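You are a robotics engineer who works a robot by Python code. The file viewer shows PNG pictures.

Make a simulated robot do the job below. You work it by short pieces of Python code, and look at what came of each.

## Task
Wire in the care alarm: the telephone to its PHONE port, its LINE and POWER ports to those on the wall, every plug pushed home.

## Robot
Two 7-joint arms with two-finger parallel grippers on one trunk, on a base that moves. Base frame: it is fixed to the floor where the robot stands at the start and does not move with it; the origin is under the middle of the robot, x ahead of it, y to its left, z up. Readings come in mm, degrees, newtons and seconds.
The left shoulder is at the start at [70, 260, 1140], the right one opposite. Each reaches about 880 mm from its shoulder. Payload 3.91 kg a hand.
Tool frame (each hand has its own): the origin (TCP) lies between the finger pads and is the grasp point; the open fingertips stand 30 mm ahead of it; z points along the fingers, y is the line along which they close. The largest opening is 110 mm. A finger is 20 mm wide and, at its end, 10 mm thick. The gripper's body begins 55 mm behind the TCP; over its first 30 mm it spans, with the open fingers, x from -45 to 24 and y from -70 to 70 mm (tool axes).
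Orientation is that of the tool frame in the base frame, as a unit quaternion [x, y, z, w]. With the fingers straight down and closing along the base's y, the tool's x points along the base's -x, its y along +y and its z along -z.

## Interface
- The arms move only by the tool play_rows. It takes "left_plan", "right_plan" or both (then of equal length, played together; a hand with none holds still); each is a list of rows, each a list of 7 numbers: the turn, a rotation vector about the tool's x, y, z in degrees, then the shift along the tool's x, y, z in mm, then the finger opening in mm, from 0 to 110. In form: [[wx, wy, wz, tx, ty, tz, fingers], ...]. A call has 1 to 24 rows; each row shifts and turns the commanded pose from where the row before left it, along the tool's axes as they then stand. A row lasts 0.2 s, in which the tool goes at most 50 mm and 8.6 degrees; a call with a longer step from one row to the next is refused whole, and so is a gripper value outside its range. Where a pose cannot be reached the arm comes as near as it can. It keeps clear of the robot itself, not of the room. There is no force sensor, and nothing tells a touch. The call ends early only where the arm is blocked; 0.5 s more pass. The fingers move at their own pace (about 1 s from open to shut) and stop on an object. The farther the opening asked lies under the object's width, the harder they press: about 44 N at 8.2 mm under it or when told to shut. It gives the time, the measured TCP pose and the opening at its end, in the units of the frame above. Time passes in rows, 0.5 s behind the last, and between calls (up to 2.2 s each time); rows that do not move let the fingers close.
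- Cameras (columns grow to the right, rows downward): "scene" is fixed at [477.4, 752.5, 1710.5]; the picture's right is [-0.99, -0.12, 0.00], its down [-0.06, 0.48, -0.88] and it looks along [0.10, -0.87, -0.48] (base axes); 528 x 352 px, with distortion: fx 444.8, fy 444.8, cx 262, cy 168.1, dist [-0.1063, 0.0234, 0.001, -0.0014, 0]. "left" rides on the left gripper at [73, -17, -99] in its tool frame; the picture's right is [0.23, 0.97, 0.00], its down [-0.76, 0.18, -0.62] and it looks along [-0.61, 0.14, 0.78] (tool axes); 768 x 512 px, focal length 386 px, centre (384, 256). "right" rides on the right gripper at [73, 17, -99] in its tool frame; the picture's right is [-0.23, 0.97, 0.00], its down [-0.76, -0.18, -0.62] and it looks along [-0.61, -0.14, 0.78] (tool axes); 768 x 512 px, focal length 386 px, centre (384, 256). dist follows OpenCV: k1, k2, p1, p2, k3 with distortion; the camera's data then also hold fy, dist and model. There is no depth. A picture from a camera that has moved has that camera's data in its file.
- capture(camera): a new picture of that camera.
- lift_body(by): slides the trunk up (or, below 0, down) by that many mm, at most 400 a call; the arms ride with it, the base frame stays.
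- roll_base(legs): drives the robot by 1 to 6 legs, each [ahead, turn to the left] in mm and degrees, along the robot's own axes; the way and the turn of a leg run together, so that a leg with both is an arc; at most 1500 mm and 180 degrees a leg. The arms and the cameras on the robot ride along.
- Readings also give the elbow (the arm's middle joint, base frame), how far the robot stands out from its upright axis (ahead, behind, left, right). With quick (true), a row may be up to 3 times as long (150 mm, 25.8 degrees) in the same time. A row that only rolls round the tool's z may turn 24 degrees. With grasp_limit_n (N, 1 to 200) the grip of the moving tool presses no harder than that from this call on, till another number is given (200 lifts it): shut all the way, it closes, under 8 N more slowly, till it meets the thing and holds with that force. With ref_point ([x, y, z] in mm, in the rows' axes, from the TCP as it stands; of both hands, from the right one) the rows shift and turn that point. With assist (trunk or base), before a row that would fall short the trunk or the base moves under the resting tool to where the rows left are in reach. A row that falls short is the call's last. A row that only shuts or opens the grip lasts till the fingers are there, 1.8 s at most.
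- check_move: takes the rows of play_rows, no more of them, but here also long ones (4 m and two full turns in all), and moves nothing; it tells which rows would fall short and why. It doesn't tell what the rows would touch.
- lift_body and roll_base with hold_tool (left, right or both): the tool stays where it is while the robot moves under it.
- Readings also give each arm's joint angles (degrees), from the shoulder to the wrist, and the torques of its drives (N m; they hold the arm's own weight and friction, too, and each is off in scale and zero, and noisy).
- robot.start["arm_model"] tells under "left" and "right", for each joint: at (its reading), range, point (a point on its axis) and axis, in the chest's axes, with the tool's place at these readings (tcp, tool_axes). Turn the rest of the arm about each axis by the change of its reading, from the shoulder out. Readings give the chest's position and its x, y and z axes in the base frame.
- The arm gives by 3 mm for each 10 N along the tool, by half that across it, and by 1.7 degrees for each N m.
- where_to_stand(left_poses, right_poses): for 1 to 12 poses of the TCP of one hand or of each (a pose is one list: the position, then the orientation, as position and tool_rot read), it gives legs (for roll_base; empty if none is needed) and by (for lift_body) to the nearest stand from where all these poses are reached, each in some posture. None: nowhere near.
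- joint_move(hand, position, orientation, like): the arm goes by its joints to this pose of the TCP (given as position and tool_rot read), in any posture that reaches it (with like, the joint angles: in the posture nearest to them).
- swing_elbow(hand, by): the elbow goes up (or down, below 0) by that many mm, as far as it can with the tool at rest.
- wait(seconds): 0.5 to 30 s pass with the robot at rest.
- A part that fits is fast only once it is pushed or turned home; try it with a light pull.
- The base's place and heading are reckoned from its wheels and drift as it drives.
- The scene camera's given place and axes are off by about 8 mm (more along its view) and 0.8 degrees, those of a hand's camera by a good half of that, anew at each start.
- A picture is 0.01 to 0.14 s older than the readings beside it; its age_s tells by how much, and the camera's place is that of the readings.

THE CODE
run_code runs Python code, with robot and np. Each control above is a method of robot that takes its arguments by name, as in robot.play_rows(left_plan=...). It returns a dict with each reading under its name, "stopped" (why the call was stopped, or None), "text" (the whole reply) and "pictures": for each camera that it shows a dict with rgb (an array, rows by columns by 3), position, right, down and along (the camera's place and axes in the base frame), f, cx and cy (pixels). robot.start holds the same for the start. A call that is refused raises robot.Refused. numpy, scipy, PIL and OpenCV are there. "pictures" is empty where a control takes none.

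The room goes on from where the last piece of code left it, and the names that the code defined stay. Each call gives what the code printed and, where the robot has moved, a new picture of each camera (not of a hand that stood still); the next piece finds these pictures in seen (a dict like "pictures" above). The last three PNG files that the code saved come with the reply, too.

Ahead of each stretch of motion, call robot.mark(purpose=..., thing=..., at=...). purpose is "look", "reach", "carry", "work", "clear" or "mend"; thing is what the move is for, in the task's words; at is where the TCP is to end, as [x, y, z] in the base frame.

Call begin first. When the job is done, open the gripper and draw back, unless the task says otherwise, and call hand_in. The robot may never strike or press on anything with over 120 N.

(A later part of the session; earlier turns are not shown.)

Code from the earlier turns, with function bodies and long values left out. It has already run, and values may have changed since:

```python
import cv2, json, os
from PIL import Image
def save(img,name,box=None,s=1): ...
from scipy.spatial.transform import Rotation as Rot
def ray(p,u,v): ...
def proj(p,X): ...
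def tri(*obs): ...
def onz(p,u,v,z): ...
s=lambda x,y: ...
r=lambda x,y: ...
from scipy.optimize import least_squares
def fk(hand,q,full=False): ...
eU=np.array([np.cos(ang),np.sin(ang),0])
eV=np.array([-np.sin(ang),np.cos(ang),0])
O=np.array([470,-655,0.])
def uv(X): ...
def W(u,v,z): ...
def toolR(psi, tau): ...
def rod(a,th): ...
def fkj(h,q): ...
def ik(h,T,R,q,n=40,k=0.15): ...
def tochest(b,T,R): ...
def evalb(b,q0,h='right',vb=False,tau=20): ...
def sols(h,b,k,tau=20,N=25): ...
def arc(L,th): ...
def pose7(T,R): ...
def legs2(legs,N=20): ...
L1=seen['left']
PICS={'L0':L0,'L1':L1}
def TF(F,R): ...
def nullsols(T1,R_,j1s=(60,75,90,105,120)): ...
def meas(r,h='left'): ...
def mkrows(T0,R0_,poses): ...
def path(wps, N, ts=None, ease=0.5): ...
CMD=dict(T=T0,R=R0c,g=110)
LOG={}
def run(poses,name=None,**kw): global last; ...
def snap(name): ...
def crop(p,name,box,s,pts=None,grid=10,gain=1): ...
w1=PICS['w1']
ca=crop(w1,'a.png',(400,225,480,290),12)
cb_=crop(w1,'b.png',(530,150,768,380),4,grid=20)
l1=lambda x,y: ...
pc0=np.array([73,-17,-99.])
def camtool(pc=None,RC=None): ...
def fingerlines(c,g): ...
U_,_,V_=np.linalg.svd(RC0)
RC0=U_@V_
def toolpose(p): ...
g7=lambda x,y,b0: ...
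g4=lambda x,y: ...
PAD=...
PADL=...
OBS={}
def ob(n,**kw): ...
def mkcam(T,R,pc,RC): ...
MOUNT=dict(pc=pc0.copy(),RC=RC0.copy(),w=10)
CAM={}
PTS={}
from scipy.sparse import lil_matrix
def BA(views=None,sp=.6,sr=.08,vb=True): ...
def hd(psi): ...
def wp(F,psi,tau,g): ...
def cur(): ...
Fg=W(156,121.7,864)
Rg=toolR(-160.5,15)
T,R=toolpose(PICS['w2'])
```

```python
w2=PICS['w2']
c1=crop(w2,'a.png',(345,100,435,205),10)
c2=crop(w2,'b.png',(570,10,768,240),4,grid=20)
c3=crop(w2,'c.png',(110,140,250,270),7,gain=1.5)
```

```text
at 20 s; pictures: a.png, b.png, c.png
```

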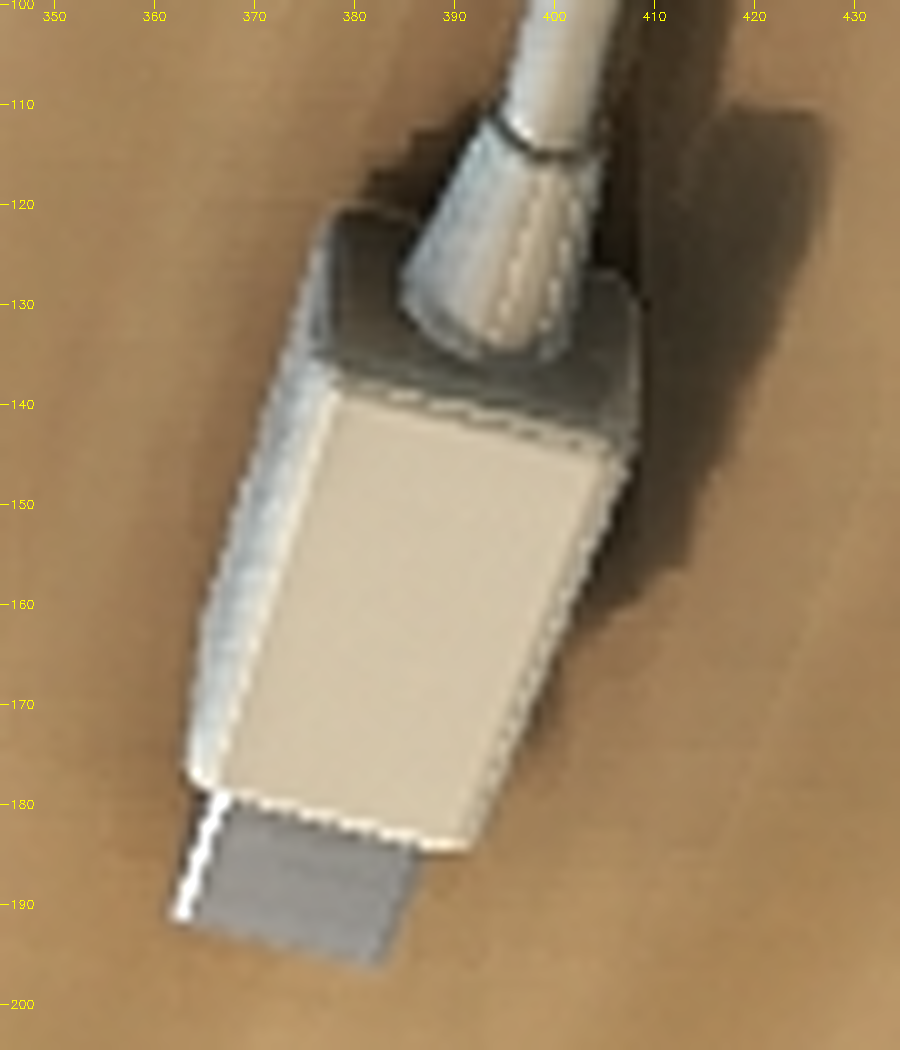

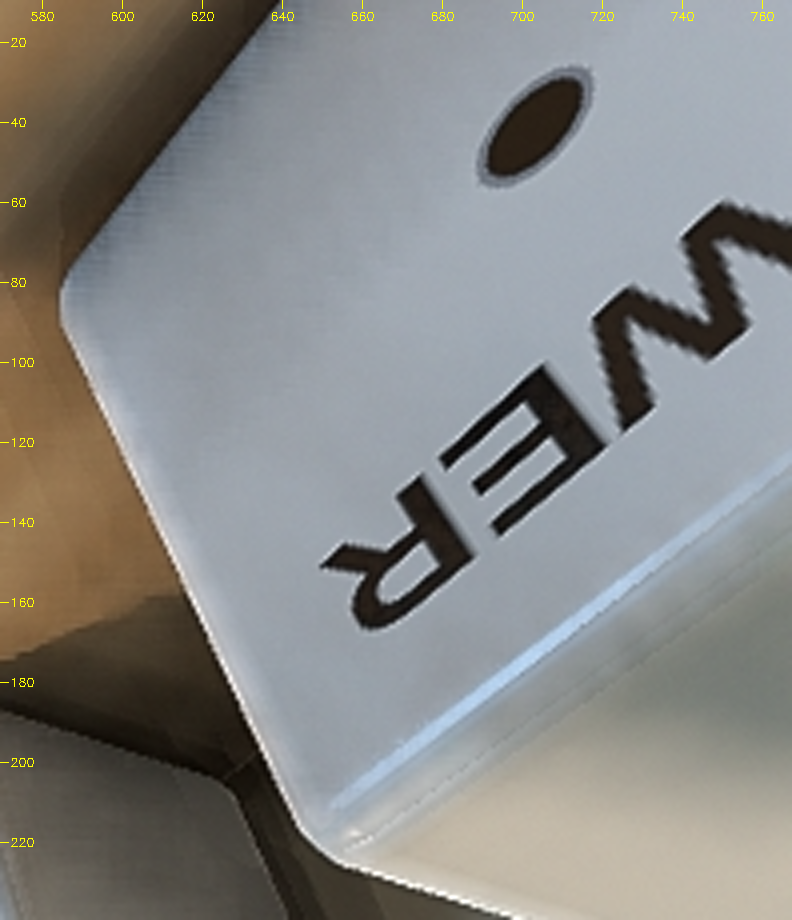

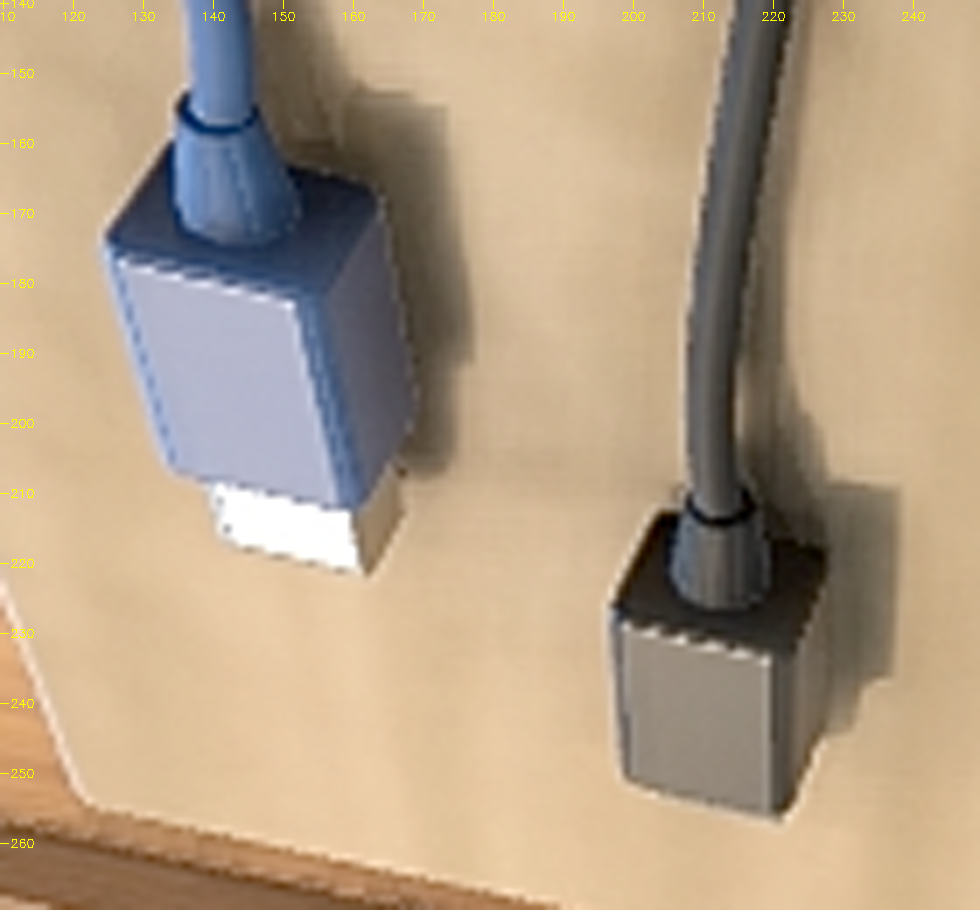

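```python
def ortho(v,plane,ur,zr,res=.25):
    # plane: V = a + b*(U-300)
    us=np.arange(ur[0],ur[1],res);zs=np.arange(zr[1],zr[0],-res);UU,ZZ=np.meshgrid(us,zs)
    X=O+UU[...,None]*eU+(plane[0]+plane[1]*(UU-300))[...,None]*eV+ZZ[...,None]*np.array([0,0,1.])
    c=CAM[v];q=proj(c,X).astype(np.float32);ok=((X-c['position'])@c['along']>20)&(q[...,0]>2)&(q[...,0]<765)&(q[...,1]>2)&(q[...,1]<509)
    im=cv2.remap(PICS[v]['rgb'],q[...,0],q[...,1],cv2.INTER_CUBIC);im[~ok]=0
    ok&=q[...,1]<305+(q[...,0]-95)*.1425-4
    return im,q,ok
def addcam(v): CAM[v]=mkcam(*toolpose(PICS[v]),MOUNT['pc'],MOUNT['RC'])
def matchface(tag,ref,v,plane,ur,zr,step=10,hs=24,sr=16,thr=.9,blur=1.5):
    A,qa,oka=ortho(ref,plane,ur,zr);B_,qb,okb=ortho(v,plane,ur,zr)
    g=lambda im:cv2.GaussianBlur(cv2.cvtColor(im,cv2.COLOR_RGB2GRAY).astype(np.float32),(0,0),blur)
    A,B_=g(A),g(B_);n=0;sh=[]
    for y in range(hs+sr,A.shape[0]-hs-sr,step*4):
        for x in range(hs+sr,A.shape[1]-hs-sr,step*4):
            if not oka[y-hs:y+hs+1,x-hs:x+hs+1].all() or not okb[y-hs:y+hs+1,x-hs:x+hs+1].all(): continue
            t=A[y-hs:y+hs+1,x-hs:x+hs+1];gy,gx=np.gradient(t);ev=np.linalg.eigvalsh([[np.mean(gx*gx),np.mean(gx*gy)],[np.mean(gx*gy),np.mean(gy*gy)]])
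            if ev[0]<6: continue
            m=cv2.matchTemplate(B_[y-hs-sr:y+hs+sr+1,x-hs-sr:x+hs+sr+1],t,cv2.TM_CCOEFF_NORMED);j,i=np.unravel_index(m.argmax(),m.shape)
            if m.max()<thr or min(i,j)==0 or max(i,j)==2*sr: continue
            dx=i-sr+.5*(m[j,i-1]-m[j,i+1])/(m[j,i-1]-2*m[j,i]+m[j,i+1]);dy=j-sr+.5*(m[j-1,i]-m[j+1,i])/(m[j-1,i]-2*m[j,i]+m[j+1,i])
            qq=cv2.getRectSubPix(np.ascontiguousarray(qb[...,0]),(1,1),(float(x+dx),float(y+dy)))[0,0],cv2.getRectSubPix(np.ascontiguousarray(qb[...,1]),(1,1),(float(x+dx),float(y+dy)))[0,0]
            nm=f's_{tag}_{ref}_{x}_{y}';o=OBS.setdefault(nm,{})
            if ref in o: # keep the reference pixel fixed
                qq=np.array(qq)+0
                if np.linalg.norm(np.array(o[ref])-qa[y,x])>1e-3:
                    nm+='_'+v;o=OBS.setdefault(nm,{})
            o[ref]=tuple(map(float,qa[y,x]));o[v]=tuple(map(float,qq));n+=1;sh.append((dx/4,-dy/4))
    print(tag,ref,v,n,np.round(np.median(sh,0),2).tolist() if sh else None)
addcam('w2')
AP=[57.5,.015];AU=(215,420);AZ=(860,940)
Image.fromarray(np.vstack([ortho(v,AP,AU,AZ)[0][:,::-1] for v in('L1','w1','w2')])).save('a.png')
matchface('a','w1','w2',AP,AU,AZ,step=5);matchface('a','w1','L1',AP,AU,AZ,step=5,blur=4,thr=.85)
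ob('aPOWER',w2=c2(535,127))
for n in('wtf+','wtf-','wtr+','abot','atop'): OBS.pop(n)
ob('wtf+',w1=ca(352,512),w2=c1(222,788));ob('wtf-',w1=ca(485,581),w2=c1(465,840));ob('wtr+',w1=ca(608,350),w2=c1(340,395));ob('wtip+',w1=ca(240,560),w2=c1(178,922));ob('wtip-',w1=ca(360,610),w2=c1(385,968))
BA()
```

```text
a w1 w2 27 [-0.56, -1.37]
a w1 L1 55 [1.29, -1.67]
mount [2.85, -2.6, 2.1, -0.02, -0.14, 0.19, -0.41] sd [0.28, 0.28, 0.33, 0.12, 0.1, 0.09, 0.11] pad res [-0.6, -0.4, -0.8, -0.2, 0.6, 0.1, 0.4, 0.5, 2.1, 0.3, -1.5, -0.7, -2.9, 0.8, 0.6, -0.5, 2.8, 0.3] median res 0.1 N 75
   L1 [0.14, 0.02, 0.27, 0.0, -0.05, 0.02]
   w1 [-0.32, -0.1, -0.18, 0.01, -0.0, -0.03]
   w2 [0.18, 0.07, -0.09, -0.01, -0.01, -0.0]
   aPOWER [253.   58.8 900.5] [0.5 1.  1. ] [0.1, 0.2, 0.1]
   aLINE [314.9  60.  900.9] [0.6 1.3 1.1] [0.0, 0.0]
   wtf+ [142.3 128.7 872.5] [0.9 0.8 1. ] [0.1, 0.0]
   wtf- [143.8 116.  872.8] [0.9 0.9 1.1] [0.3, 0.1]
   wtr+ [167.3 130.5 872.6] [0.8 0.8 1. ] [0.5, 0.2]
   wtip+ [130.3 127.7 870.4] [1.  0.8 1.1] [0.2, 0.1]
   wtip- [131.3 116.3 870.1] [1.  0.9 1.1] [0.3, 0.2]
at 20 s; pictures: a.png
```

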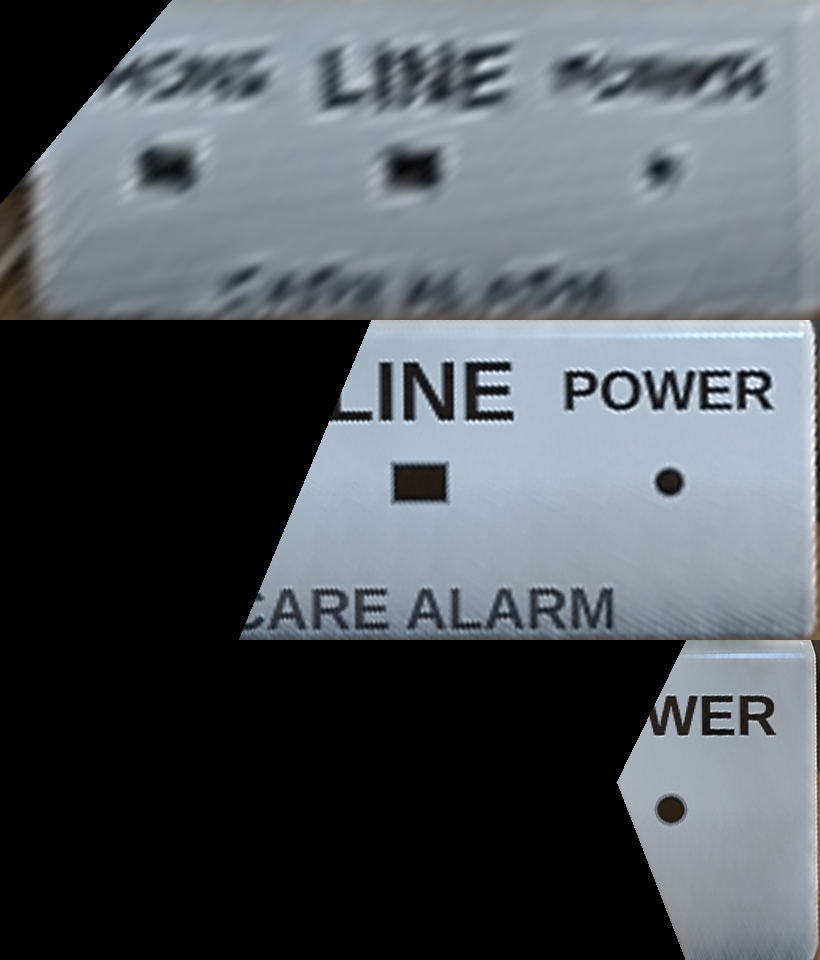

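```python
def pframe(yaw,pitch=0,roll=0): return Rot.from_euler('ZYX',[yaw,-pitch,roll],degrees=True).as_matrix()
def ppt(key,D):
    L,Wd,H,bv,l,w,h=D;k,s_=key[:-1],(1 if key[-1]=='L' else -1)
    return np.array({'tf':(-bv,s_*(Wd/2-bv),H/2),'tr':(-L+bv,s_*(Wd/2-bv),H/2),'br':(-L+.4*bv,s_*(Wd/2-.4*bv),-H/2+.4*bv),'bf':(-.4*bv,s_*(Wd/2-.4*bv),-H/2+.4*bv),
      'sr':(-L+.4*bv,s_*(Wd/2-.4*bv),H/2-.4*bv),'sf':(-.4*bv,s_*(Wd/2-.4*bv),H/2-.4*bv),'tip':(l,s_*w/2,h/2),'tipb':(l,s_*w/2,-h/2)}[k])
def plines(c,X,Rp,D):
    L,Wd,H,bv,l,w,h=D;out=[]
    for x0,x1,w_,h_ in((-L,0,Wd,H),(0,l,w,h)):
        for z in(-h_/2,h_/2): out.append(np.array([[x0,-w_/2,z],[x1,-w_/2,z],[x1,w_/2,z],[x0,w_/2,z],[x0,-w_/2,z]]))
        for x in(x0,x1):
            for y in(-w_/2,w_/2): out.append(np.array([[x,y,-h_/2],[x,y,h_/2]]))
    return [proj(c,o@Rp.T+X) for o in out]
def fitplug(obs,X0,yaw0,D0,sD,cams=None,z0=None,sa=(2,2)):
    cams=cams or CAM
    def res(x):
        Rp=pframe(*x[3:6]);r=[(proj(cams[v],x[:3]+Rp@ppt(k,x[6:]))-q)/.5 for v,k,q in obs]
        r+=[(x[6:]-D0)/sD,x[4:6]/np.array(sa)]
        if z0 is not None: r.append([(x[2]-z0)/.3])
        return np.concatenate(r)
    o=least_squares(res,np.r_[X0,yaw0,0,0,D0]);x=o.x;sd=np.sqrt(np.diag(np.linalg.inv(o.jac.T@o.jac)))
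    print('front face centre',uv(x[:3]),'ypr',x[3:6],'dims',x[6:],'\n sd',sd,'\n res px',(o.fun[:2*len(obs)]*.5).round(1));return x
obsw=[('w1','tfR',ca(352,512)),('w1','tfL',ca(485,581)),('w1','trR',ca(608,350)),('w1','tipR',ca(240,560)),('w1','tipL',ca(360,610)),('w1','bfR',ca(333,378)),('w1','brR',ca(592,197)),
 ('w2','tfR',c1(222,788)),('w2','tfL',c1(465,840)),('w2','trR',c1(340,395)),('w2','trL',c1(603,455)),('w2','tipR',c1(175,922)),('w2','tipL',c1(385,968)),('w2','brR',c1(335,205)),('w2','brL',c1(632,278)),('w2','srL',c1(630,452))]
xw=fitplug(obsw,W(142,122,867),-161,np.array([27,15,12,1,11,12,8.]),np.array([5,5,5,.3,5,5,.3]))
crop(w2,'a.png',(345,100,435,205),10,plines(CAM['w2'],xw[:3],pframe(*xw[3:6]),xw[6:]))
crop(w1,'b.png',(400,225,480,290),12,plines(CAM['w1'],xw[:3],pframe(*xw[3:6]),xw[6:]));
```

```text
front face centre [141.9 122.7 866.2] ypr [-163.3    0.2   -1.6] dims [27.4 15.4 13.4  1.2 11.2 11.7  7.9] 
 sd [0.3 0.2 0.3 0.3 0.8 0.7 0.4 0.3 0.3 0.2 0.4 0.3 0.3] 
 res px [ 0.2  0.1 -0.1 -0.2 -0.2  0.6  0.2 -0.2 -0.1  0.4  0.  -0.9  0.2  0.1 -0.6 -0.1 -0.4  0.2 -0.2 -0.2  0.5  0.4  0.3  0.1  0.4  0.1  0.3  0.2 -0.4  0.3 -0.1
 -0.8]
at 20 s; pictures: a.png, b.png
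```

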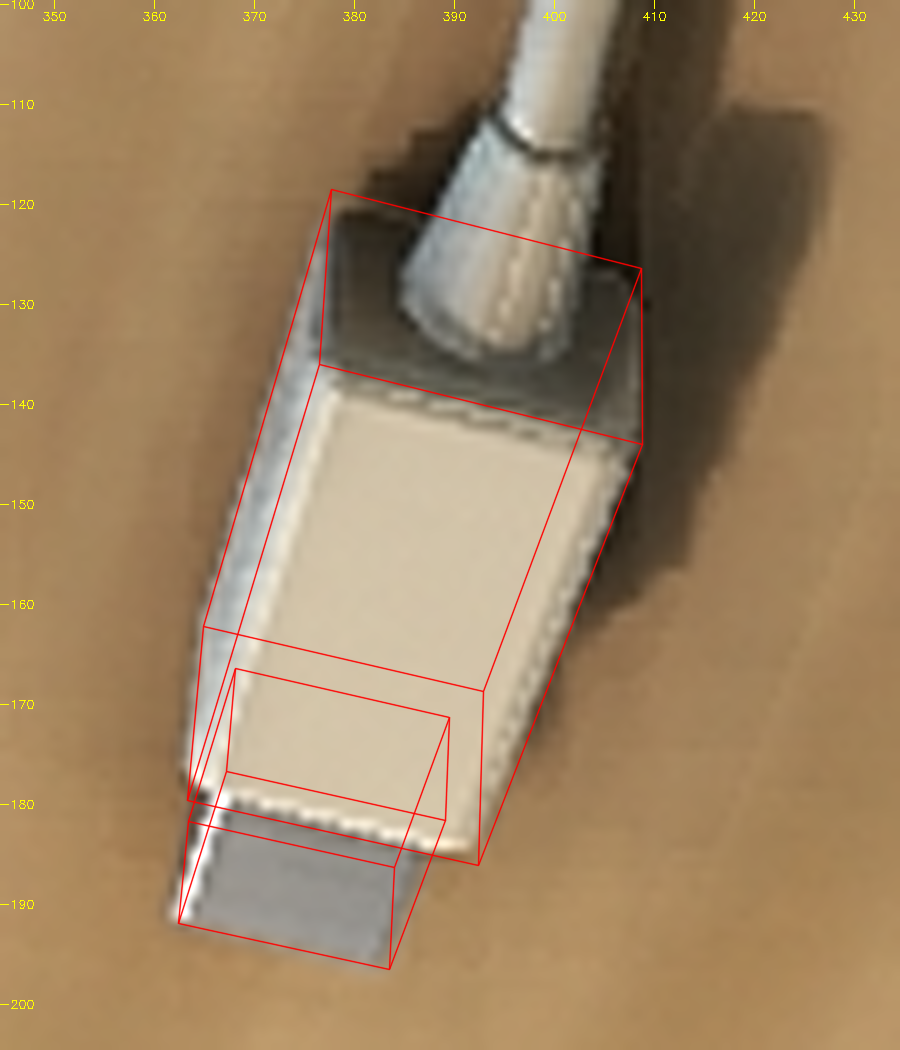

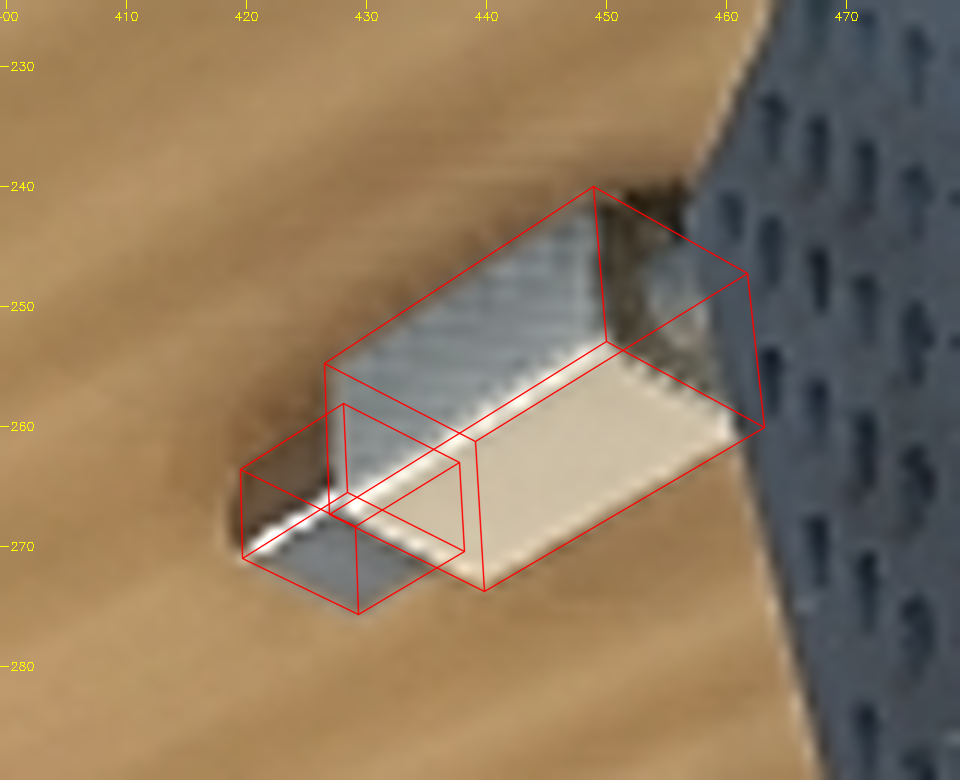

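```python
def actual(v):
    c=CAM[v];R=np.stack([c['right'],c['down'],c['along']],1)@MOUNT['RC'].T;return c['position']-R@MOUNT['pc'],R
def biasof(v):
    T,R=actual(v);return T-LOG[v]['T'],np.degrees(Rot.from_matrix(R@LOG[v]['R'].T).as_rotvec())
for v in('w1','w2'): print(v,[np.round(a_,2).tolist() for a_ in biasof(v)])
ZS=859.7
bias=biasof('w2')[0]
Fg=xw[:3]-14.5*hd(xw[3]);Fg[2]=ZS+4.4
run(path([cur(),wp(Fg-bias,xw[3],15,36)],6,ease=.9),'w3')
addcam('w3');print([np.round(a_,2).tolist() for a_ in biasof('w3')])
c1=crop(PICS['w3'],'a.png',(320,150,460,270),8,plines(CAM['w3'],xw[:3],pframe(*xw[3:6]),xw[6:]))
```

```text
w1 [[1.07, -0.18, 1.46], [-0.0, 0.05, 0.12]]
w2 [[1.12, 0.88, 0.85], [0.11, 0.18, -0.12]]
t 21.1 meas [164.6 126.6 892.8] err(tool) [1.72, -2.94, -1.07] rot [-0.09, -0.22, -0.07] grip 36.1 
  q [87.6, 63.8, -123.1, 83.4, -47.1, 15.9, 30.6] tq [18.9, 0.49, 6.76, -0.98, 0.6, 0.16, -0.03] chest [33.6, -102.3, 1310.8]
[[1.67, 2.23, 1.49], [-0.11, 0.17, -0.04]]
at 21 s; pictures: scene, left, a.png
```

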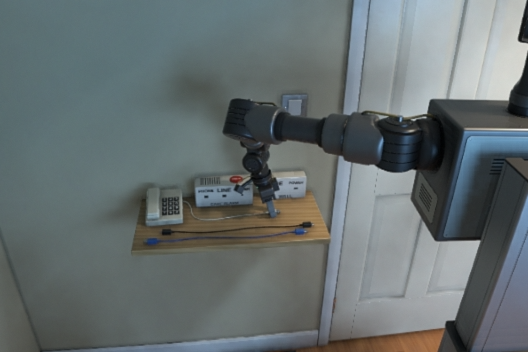

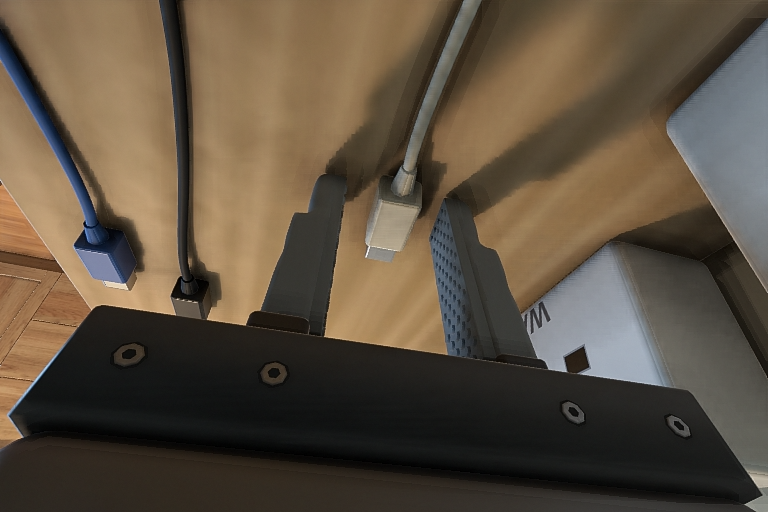

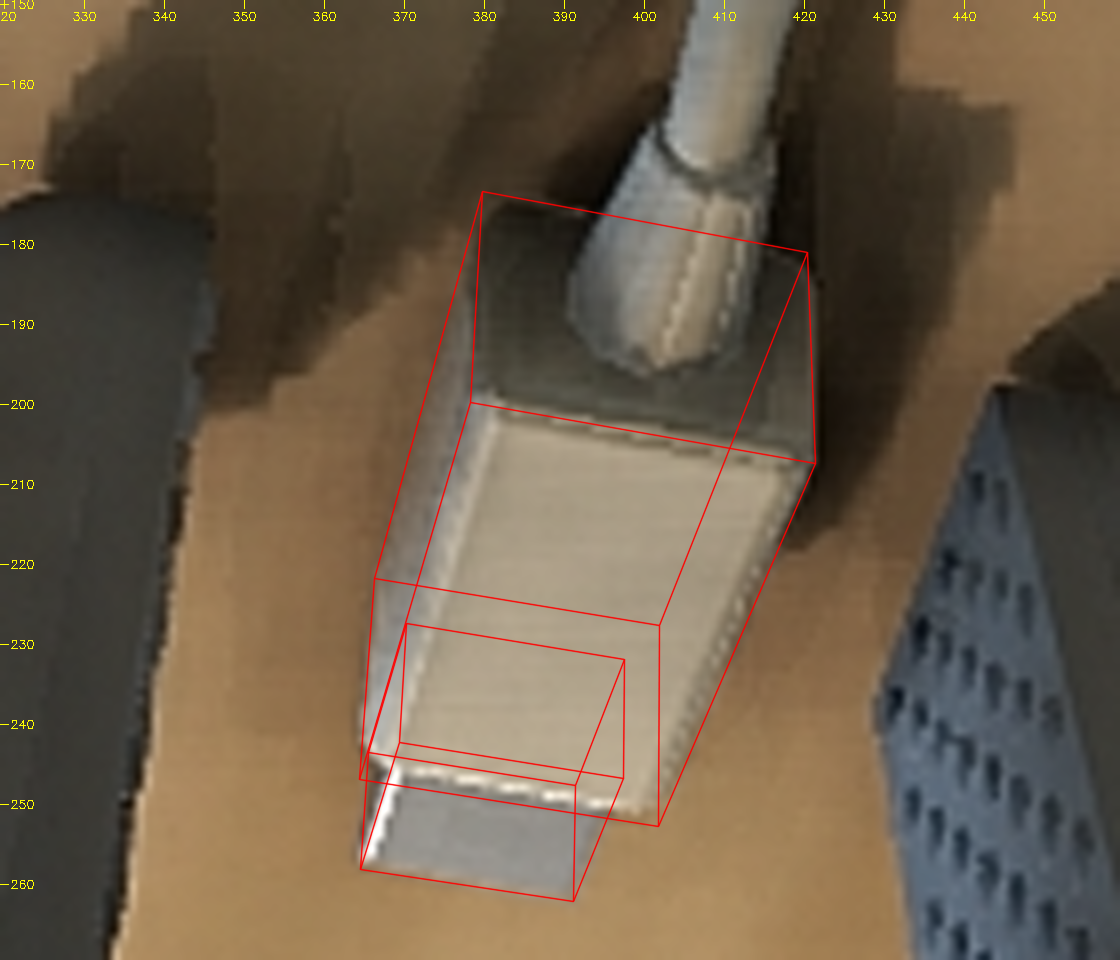

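```python
obsw3=[('w3','tfR',c1(397,765)),('w3','tfL',c1(642,808)),('w3','trR',c1(497,418)),('w3','trL',c1(790,470)),('w3','tipR',c1(362,866)),('w3','tipL',c1(575,899)),('w3','brR',c1(492,203)),('w3','brL',c1(803,265))]
xw=fitplug(obsw+obsw3,xw[:3],xw[3],np.array([27,15,12,1,11,12,8.]),np.array([5,5,5,.3,5,5,.3]),sa=(.5,.5))
T,R=actual('w3');print('plug front in tool',R.T@(xw[:3]-T),'tips z',(T+30*R[:,2])[2])
PLUGW=R.T@(xw[:3]-T)
P_=np.array([uv(X) for n,X in PTS.items() if n.startswith('s_a')]);A_=np.c_[np.ones(len(P_)),P_[:,0]-300,P_[:,2]-900];print('plane',np.round(np.linalg.lstsq(A_,P_[:,1],rcond=None)[0],4).tolist())
c0=cur();c0[5]=0
robot.mark(purpose='reach',thing='telephone plug',at=[float(x) for x in CMD['T']])
run([(CMD['T'],CMD['R'],0)],'w4')
```

```text
front face centre [141.6 122.4 865.9] ypr [-163.2    0.2   -0.8] dims [27.6 15.5 13.3  1.3 11.2 11.7  7.9] 
 sd [0.3 0.1 0.2 0.2 0.4 0.3 0.3 0.2 0.2 0.1 0.3 0.2 0.3] 
 res px [ 0.  -0.2 -0.2 -0.3 -0.2  0.2  0.1 -0.4 -0.2  0.3  0.  -0.9  0.3 -0.1 -0.4 -0.2 -0.1  0.3  0.  -0.6  0.8  0.2  0.7  0.   0.6  0.2  0.8  0.   0.2  0.3  0.2
 -1.  -0.9  0.   0.1 -0.1 -0.3  0.3 -1.   0.5  0.1  0.   0.1  0.2  0.4  0.2 -0.4 -0. ]
plug front in tool [-15.4   1.4  33. ] tips z 864.7668154365964
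plane [59.6456, 0.0115, -0.0182]
t 21.9 meas [164.3 125.8 892.1] err(tool) [1.56, -2.11, -0.3] rot [-0.09, -0.22, -0.07] grip 14.6 
  q [87.8, 63.9, -123.1, 83.4, -47.2, 15.9, 30.6] tq [18.8, 0.3, 6.71, -1.13, 0.51, 0.18, 0.0] chest [33.5, -102.3, 1310.8]
at 22 s; pictures: scene, left
```

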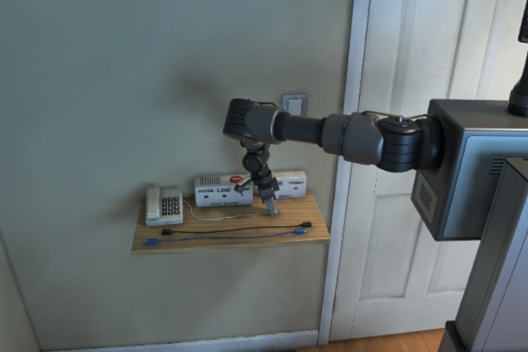

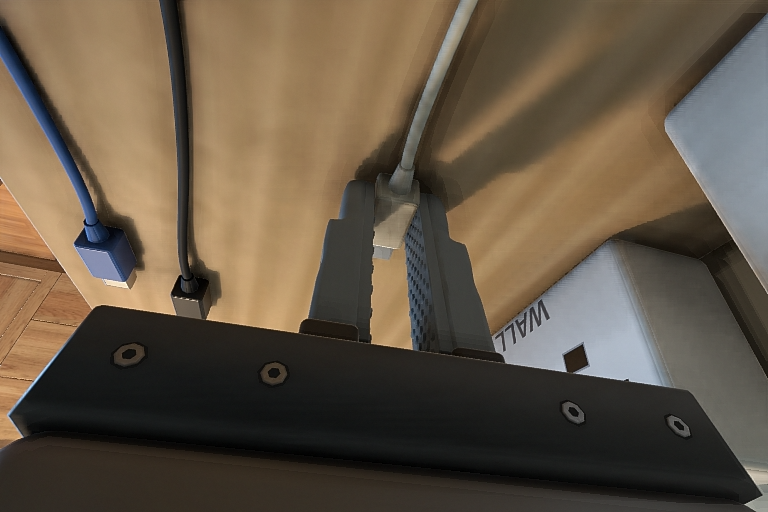

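```python
robot.mark(purpose='carry',thing='telephone plug',at=[float(x) for x in W(377,84,928)])
c0=cur()
run(path([c0,wp(W(172,130,890),-157,15,0),wp(W(275,145,918),-118,15,0),wp(W(376,126,900),-76.3,15,0)],18,ts=[0,.18,.58,1],ease=.55),'w5')
addcam('w5');print([np.round(a_,2).tolist() for a_ in biasof('w5')])
```

```text
Traceback (most recent call last):
  File "code28", line 4, in <module>
    run(path([c0,wp(W(172,130,890),-157,15,0),wp(W(275,145,918),-118,15,0),wp(W(376,126,900),-76.3,15,0)],18,ts=[0,.18,.58,1],ease=.55),'w5')
    ~~~^^^^^^^^^^^^^^^^^^^^^^^^^^^^^^^^^^^^^^^^^^^^^^^^^^^^^^^^^^^^^^^^^^^^^^^^^^^^^^^^^^^^^^^^^^^^^^^^^^^^^^^^^^^^^^^^^^^^^^^^^^^^^^^^^^^^^^
  File "code18", line 8, in run
    last=robot.play_rows(left_plan=mkrows(CMD['T'],CMD['R'],pp),**kw)
Refused: row 8 steps farther than a row can; nothing moved
at 22 s; pictures: scene
```

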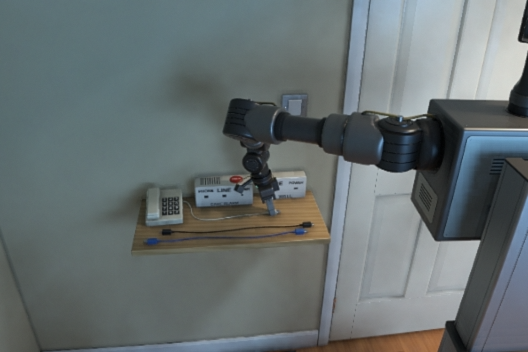

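```python
def apath(wps,N,ts=None,ease=.5):
    while True:
        ps=path(wps,N,ts,ease);a=np.array(mkrows(CMD['T'],CMD['R'],ps))
        if np.linalg.norm(a[:,:3],axis=1).max()<8.3 and np.linalg.norm(a[:,3:6],axis=1).max()<45: return ps
        N+=1
ps=apath([c0,wp(W(172,130,890),-157,15,0),wp(W(275,145,918),-118,15,0),wp(W(376,126,900),-76.3,15,0)],18,ts=[0,.18,.58,1],ease=.55);print(len(ps))
run(ps,'w5')
addcam('w5');print([np.round(a_,2).tolist() for a_ in biasof('w5')])
```

```text
21
t 26.6 meas [378.6 136.4 929.3] err(tool) [2.47, 2.72, -0.99] rot [-0.14, -0.08, 0.12] grip 14.6 
  q [85.9, 77.9, -115.5, 68.1, -46.7, 9.8, 90.9] tq [14.19, 1.39, 6.6, -1.26, 0.83, -0.13, -0.03] chest [33.7, -102.2, 1311.0]
[[1.77, 1.74, 0.9], [-0.09, -0.1, -0.11]]
at 27 s; pictures: scene, left
```

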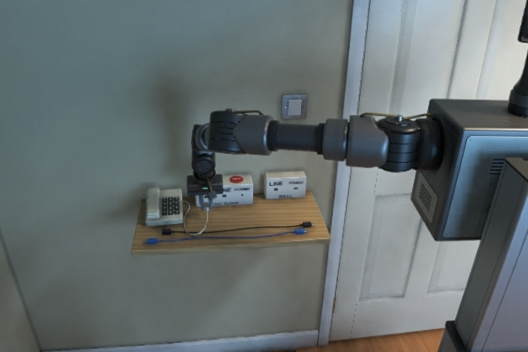

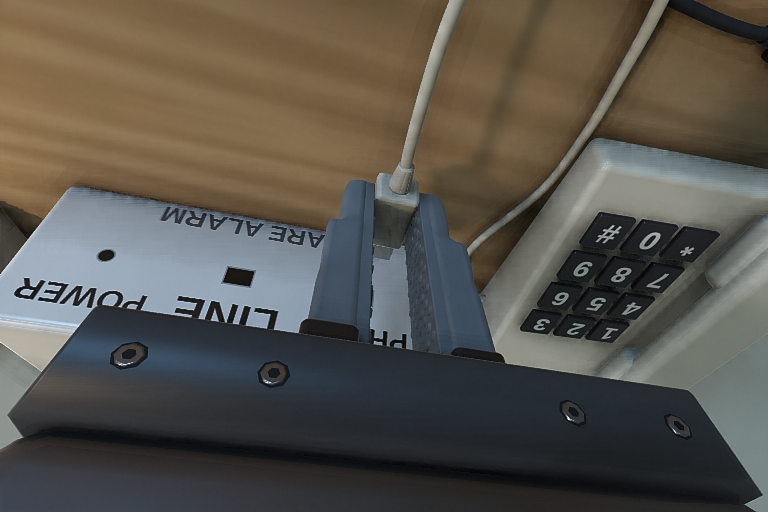

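```python
def fingermask(ok,q,g):
    c=camtool(MOUNT['pc'],MOUNT['RC']);m=np.zeros((512,768),np.uint8)
    for sg in(-1,1):
        pts=[[x,sg*(g/2+y),z] for x in(-12,12) for y,z in((-1,31),(11,31),(-1,-55),(22,-55),(18,15))]
        cv2.fillConvexPoly(m,cv2.convexHull(proj(c,np.array(pts)).astype(np.int32)),1)
    if g<20: cv2.fillConvexPoly(m,np.array([[368,165],[425,165],[400,275],[360,275]]),1)
    return ok&(cv2.remap(m,q[...,0],q[...,1],cv2.INTER_NEAREST)==0)
_ortho=ortho
def ortho(v,*a,**k):
    im,q,ok=_ortho(v,*a,**k);g=LOG[v]['r']['left_grip_width'] if v in LOG else 110
    return im,q,fingermask(ok,q,g)
AP=[59.6,.0115]
matchface('a','w1','w5',AP,AU,AZ,step=5)
c2=crop(PICS['w5'],'b.png',(80,230,270,300),6)
def portfit(v,box,thr=70):
    g=cv2.cvtColor(PICS[v]['rgb'][box[1]:box[3],box[0]:box[2]],cv2.COLOR_RGB2GRAY).astype(float)
    bg=np.median(np.r_[g[0],g[-1],g[:,0],g[:,-1]]);fg=np.percentile(g,3);w=np.clip((bg-g)/(bg-fg)*1.25-.2,0,1)
    yy,xx=np.mgrid[box[1]:box[3],box[0]:box[2]];return (w*xx).sum()/w.sum(),(w*yy).sum()/w.sum()
ob('aPOWER',w5=portfit('w5',(92,243,121,268)));ob('aLINE',w5=portfit('w5',(215,262,262,292)))
BA()
def planefit(tag):
    P_=np.array([uv(X) for n,X in PTS.items() if n.startswith('s_'+tag)]);A_=np.c_[np.ones(len(P_)),P_[:,0]-300,P_[:,2]-900]
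    o=least_squares(lambda x:A_@x-P_[:,1],[50,0,0],loss='soft_l1',f_scale=.2);print('plane',np.round(o.x,4).tolist(),'mad',np.median(np.abs(o.fun)).round(2),len(P_));return o.x
pl=planefit('a')
RPT=toolR(0,15).T@pframe(0)
ct=camtool(MOUNT['pc'],MOUNT['RC']);DW=xw[6:].copy()
T,R=actual('w3');PLUGW=R.T@(xw[:3]-T);PLUGW[1]=0
c1=crop(PICS['w5'],'a.png',(345,155,445,305),7,plines(ct,PLUGW,RPT,DW),gain=1.3)
c3=crop(PICS['w4'],'c.png',(345,155,445,305),7,plines(ct,PLUGW,RPT,DW),gain=1.3)
```

```text
a w1 w5 59 [2.61, 0.71]
mount [2.76, -2.49, 1.71, 0.1, -0.17, 0.26, -0.39] sd [0.24, 0.26, 0.29, 0.09, 0.09, 0.08, 0.11] pad res [-0.4, 0.0, -0.5, 0.3, 0.2, -0.2, 0.1, 0.3, 2.1, 0.5, -1.8, -0.9, -3.1, 0.8, 0.8, -0.3, 2.8, 0.4] median res 0.07 N 134
   L1 [0.15, -0.09, 0.38, -0.02, -0.09, -0.01]
   w1 [0.2, -0.18, -0.13, 0.0, -0.04, -0.01]
   w2 [0.62, -0.13, -0.3, -0.01, -0.02, -0.01]
   w5 [-0.97, 0.41, 0.04, 0.0, 0.05, -0.01]
   aPOWER [253.4  58.  900.2] [0.4 0.8 0.7] [0.1, 0.2, 0.2, 0.3]
   aLINE [315.6  58.9 900.5] [0.5 1.1 0.8] [0.1, 0.2, 0.2]
   wtf+ [142.7 128.4 872.1] [0.9 0.8 1. ] [0.0, 0.0]
   wtf- [144.2 115.7 872.4] [0.9 0.8 1. ] [0.2, 0.1]
   wtr+ [167.8 130.2 872.2] [0.7 0.7 1. ] [0.5, 0.3]
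   wtip+ [130.8 127.5 869.9] [0.9 0.8 1. ] [0.2, 0.1]
   wtip- [131.7 116.  869.7] [1.  0.9 1. ] [0.3, 0.2]
plane [57.1905, -0.0009, 0.0293] mad 0.39 127
at 27 s; pictures: b.png, a.png, c.png
```

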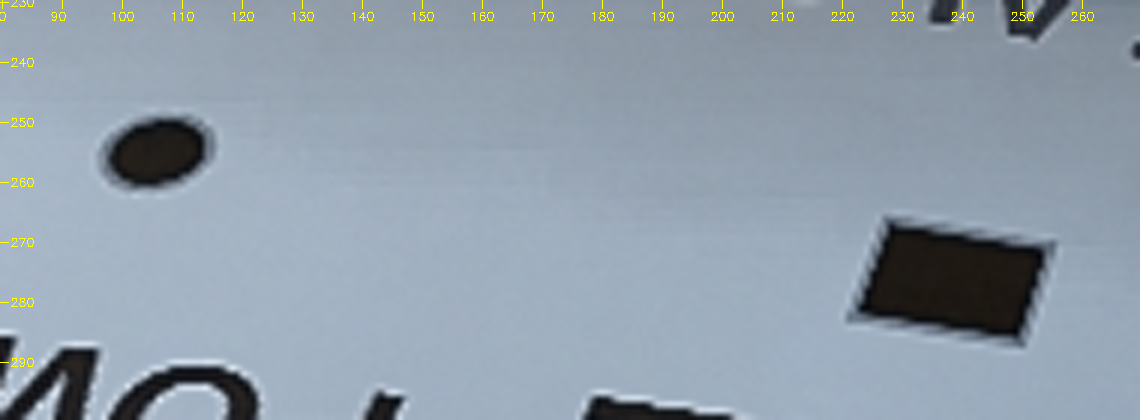

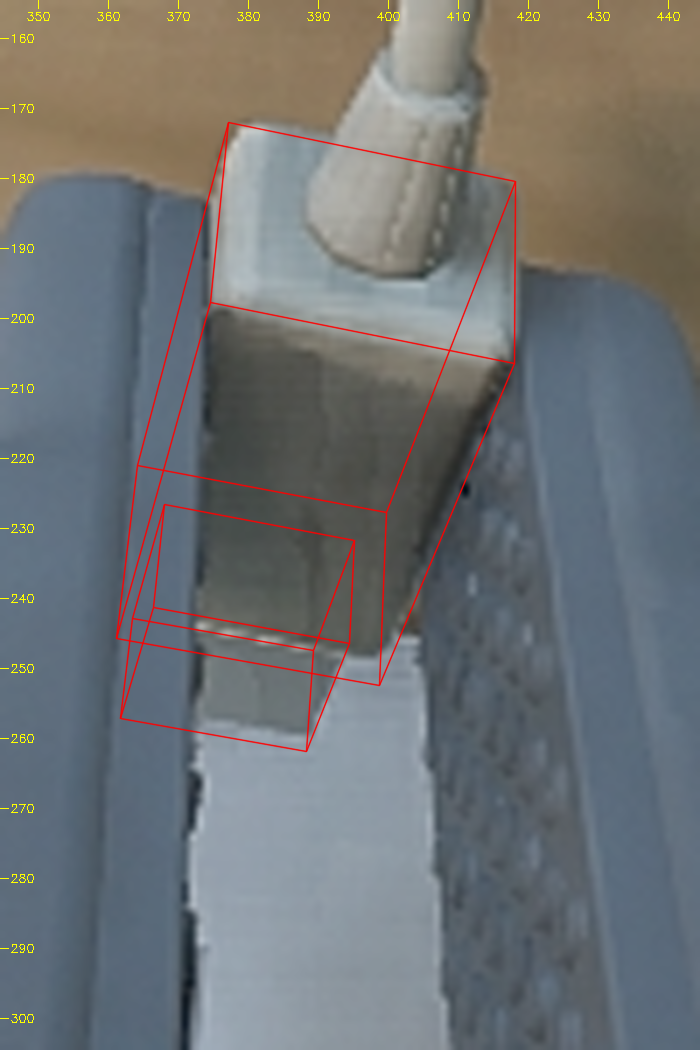

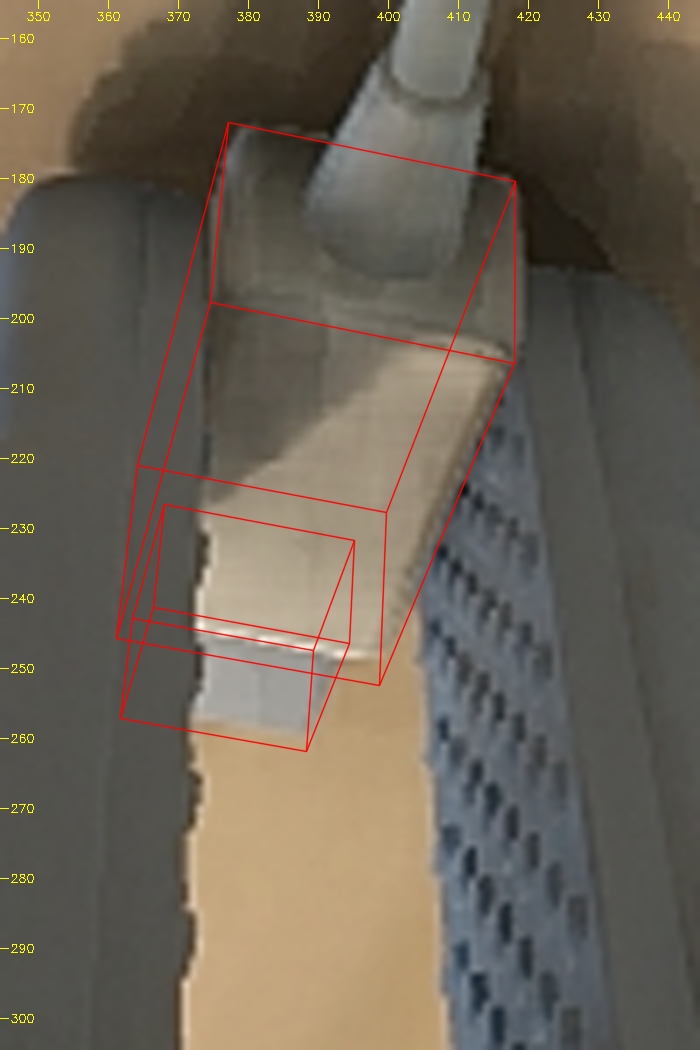

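```python
for n in list(OBS):
    if n.startswith('s_'): OBS.pop(n);PTS.pop(n,None)
AP=[58.3,.01]
matchface('a','w1','w5',AP,AU,AZ,step=4,sr=8);matchface('a','w1','w2',AP,AU,AZ,step=4,sr=8)
ob('aLINE',w1=portfit('w1',(685,224,728,255)));ob('aPOWER',w1=portfit('w1',(597,269,616,288)),w2=portfit('w2',(684,21,722,61)))
for n,k in(('wtf+','tfR'),('wtf-','tfL'),('wtr+','trR'),('wtip+','tipR'),('wtip-','tipL')): ob(n,w3=[q for v,kk,q in obsw3 if kk==k][0])
# tracked corners between w2, w3, w4
def lk(a,b,pts,win=21):
    g=lambda v:cv2.cvtColor(PICS[v]['rgb'],cv2.COLOR_RGB2GRAY)
    q,st,er=cv2.calcOpticalFlowPyrLK(g(a),g(b),np.float32(pts).reshape(-1,1,2),None,winSize=(win,win),maxLevel=1,criteria=(3,50,1e-3));return q.reshape(-1,2)
pp=np.array([(97,236),(84,250),(130,287),(187,286),(668,130),(612,243),(576,359),(540,312),(703,262),(385,255),(400,180)],float)
print('w3->w4',(lk('w3','w4',pp)-pp).round(2).tolist())
print('w4->w5',(lk('w4','w5',[(400,180),(385,249),(400,203)],15)-[(400,180),(385,249),(400,203)]).round(2).tolist())
BA();pl=planefit('a')
xw=fitplug(obsw+obsw3,xw[:3],xw[3],np.array([27,15,12,1,11,12,8.]),np.array([5,5,5,.3,5,5,.3]),sa=(.5,.5))
T,R=actual('w3');print('plug front in tool',np.round(R.T@(xw[:3]-T),2).tolist())
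AP=list(pl[:2])
Image.fromarray(np.vstack([ortho(v,AP,AU,AZ)[0][:,::-1] for v in('L1','w1','w5')])).save('a.png')
```

```text
a w1 w5 108 [0.33, -0.0]
a w1 w2 24 [0.01, -0.19]
w3->w4 [[0.35, -1.63], [0.18, -1.81], [0.21, -1.66], [0.04, -1.52], [-2.64, -4.53], [-0.51, -2.09], [-0.99, -2.11], [-0.71, -1.74], [-1.1, -1.93], [4.72, -1.15], [-2.31, -2.86]]
w4->w5 [[-16.92, 19.95], [-31.74, 11.05], [50.82, -214.17]]
mount [2.77, -2.29, 1.62, 0.13, -0.25, 0.27, -0.38] sd [0.23, 0.28, 0.29, 0.09, 0.1, 0.08, 0.11] pad res [-0.3, 0.1, -0.4, 0.3, 0.2, -0.3, 0.2, 0.3, 2.1, 0.5, -1.9, -0.9, -3.1, 0.8, 0.6, -0.4, 2.7, 0.2] median res 0.03 N 124
   L1 [0.24, -0.06, 0.31, -0.02, -0.1, -0.01]
   w1 [0.17, 0.12, 0.12, 0.0, -0.03, 0.0]
   w2 [0.4, -0.35, -0.15, -0.01, -0.02, -0.02]
   w3 [0.22, -0.23, -0.25, 0.0, -0.01, -0.0]
   w5 [-1.04, 0.52, -0.03, 0.01, 0.06, -0.02]
   aPOWER [253.   57.5 899.9] [0.4 0.9 0.8] [0.3, 0.1, 0.1, 0.1]
   aLINE [315.4  58.3 900.1] [0.4 1.4 1. ] [0.2, 0.0, 0.1]
   wtf+ [142.  128.2 871.7] [0.9 0.6 0.9] [0.0, 0.0, 0.1]
   wtf- [143.6 115.7 872.2] [0.9 0.7 0.9] [0.1, 0.3, 0.2]
   wtr+ [167.1 130.  871.6] [0.8 0.6 1. ] [0.5, 0.5, 0.2]
   wtip+ [130.  127.3 869.5] [1.  0.7 0.9] [0.2, 0.1, 0.0]
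   wtip- [130.9 115.6 869.2] [1.  0.7 1. ] [0.4, 0.3, 0.2]
plane [56.9769, -0.0034, 0.0043] mad 0.15 117
front face centre [141.5 122.1 865.2] ypr [-163.4    0.2   -0.9] dims [27.7 15.6 13.4  1.3 11.3 11.8  7.9] 
 sd [0.3 0.1 0.2 0.2 0.4 0.3 0.3 0.2 0.2 0.1 0.3 0.2 0.3] 
 res px [ 0.   0.  -0.2 -0.1 -0.2  0.4  0.1 -0.2 -0.2  0.5  0.  -0.8  0.2  0.  -0.6 -0.2 -0.3  0.3 -0.2 -0.6  0.6  0.3  0.5  0.   0.5  0.2  0.7  0.   0.1  0.4  0.
 -1.  -0.7 -0.1  0.2 -0.2 -0.1  0.2 -0.8  0.4  0.2 -0.1  0.1  0.1  0.5  0.1 -0.2 -0.1]
plug front in tool [-15.61, 1.46, 33.5]
at 27 s; pictures: a.png
```

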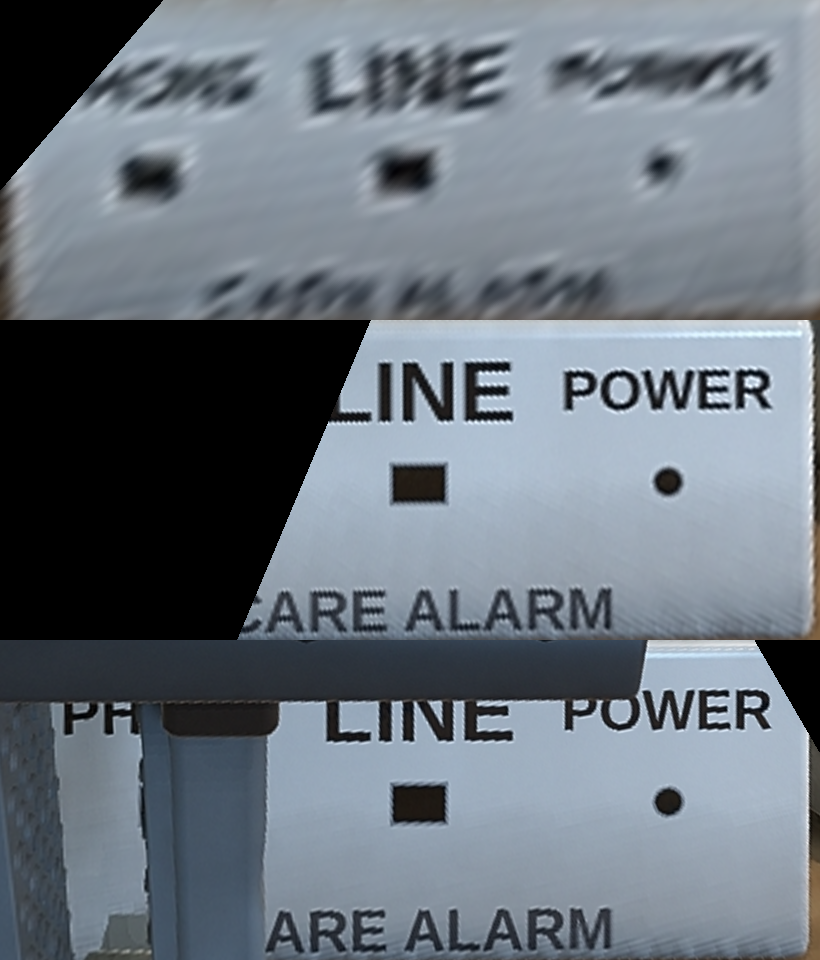

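```python
def inhand(obs,X0,D,sp=.5,sa=(.7,.7,.5)):
    ct=camtool(MOUNT['pc'],MOUNT['RC'])
    def res(x):
        Rp=RPT@pframe(*x[3:6]);return np.concatenate([(proj(ct,x[:3]+Rp@ppt(k,D))-q)/.5 for k,q in obs]+[(x[:3]-X0)/sp,x[3:]/np.array(sa)])
    o=least_squares(res,np.r_[X0,0,0,0]);print('in hand',np.round(o.x,2).tolist(),'res',(o.fun[:2*len(obs)]*.5).round(1));return o.x[:3],RPT@pframe(*o.x[3:6])
DW=xw[6:].copy()
HX,HR=inhand([('tipL',c1(302,733)),('tfL',c1(372,650)),('brR',c1(235,125)),('brL',c1(508,187)),('trL',c1(492,368))],np.array([-15,0,34.]),DW)
ct=camtool(MOUNT['pc'],MOUNT['RC'])
crop(PICS['w5'],'a.png',(345,155,445,305),7,plines(ct,HX,HR,DW),gain=1.3)
PSI=-77.0
PH=W(377.8,57.7,900.1)
def tiptarget(port,gap,HX,HR,D,v,psi=None,tau=15):
    psi=PSI if psi is None else psi
    R=toolR(psi,tau);tip=HX+HR[:,0]*D[4];bt,br=biasof(v)
    T=port-hd(psi)*gap-R@tip
    return np.r_[T-bt,psi-br[2],tau,0]
print(biasof('w5'))
tg=tiptarget(PH,6,HX,HR,DW,'w5');print(uv(tg[:3]),tg)
robot.mark(purpose='carry',thing='telephone plug',at=[float(x) for x in tg[:3]])
run(apath([cur(),tg],6,ease=.9)+[(tg[:3],toolR(*tg[3:5]),0)],'w6')
addcam('w6');print([np.round(a_,2).tolist() for a_ in biasof('w6')])
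```

```text
in hand [-15.04, 0.07, 34.12, -0.52, -0.84, -0.44] res [ 0.7  0.2 -0.9  0.7  0.8  0.1 -0.  -0.7 -0.5 -0.2]
(array([0.7, 2.3, 0.9]), array([-0.1, -0. , -0.1]))
[376.6  96.3 928.5] [ 815.3 -476.5  928.5  -76.9   15.     0. ]
t 28.2 meas [379.3  97.6 929.5] err(tool) [0.99, 2.66, -1.35] rot [0.02, 0.03, 0.11] grip 14.6 
  q [84.1, 70.9, -115.0, 57.8, -47.0, 14.7, 89.6] tq [17.09, 1.87, 5.76, -2.11, 0.74, -0.12, 0.0] chest [33.6, -102.2, 1311.0]
[[2.31, 1.0, -0.22], [0.02, 0.01, -0.04]]
at 28 s; pictures: scene, left, a.png
```

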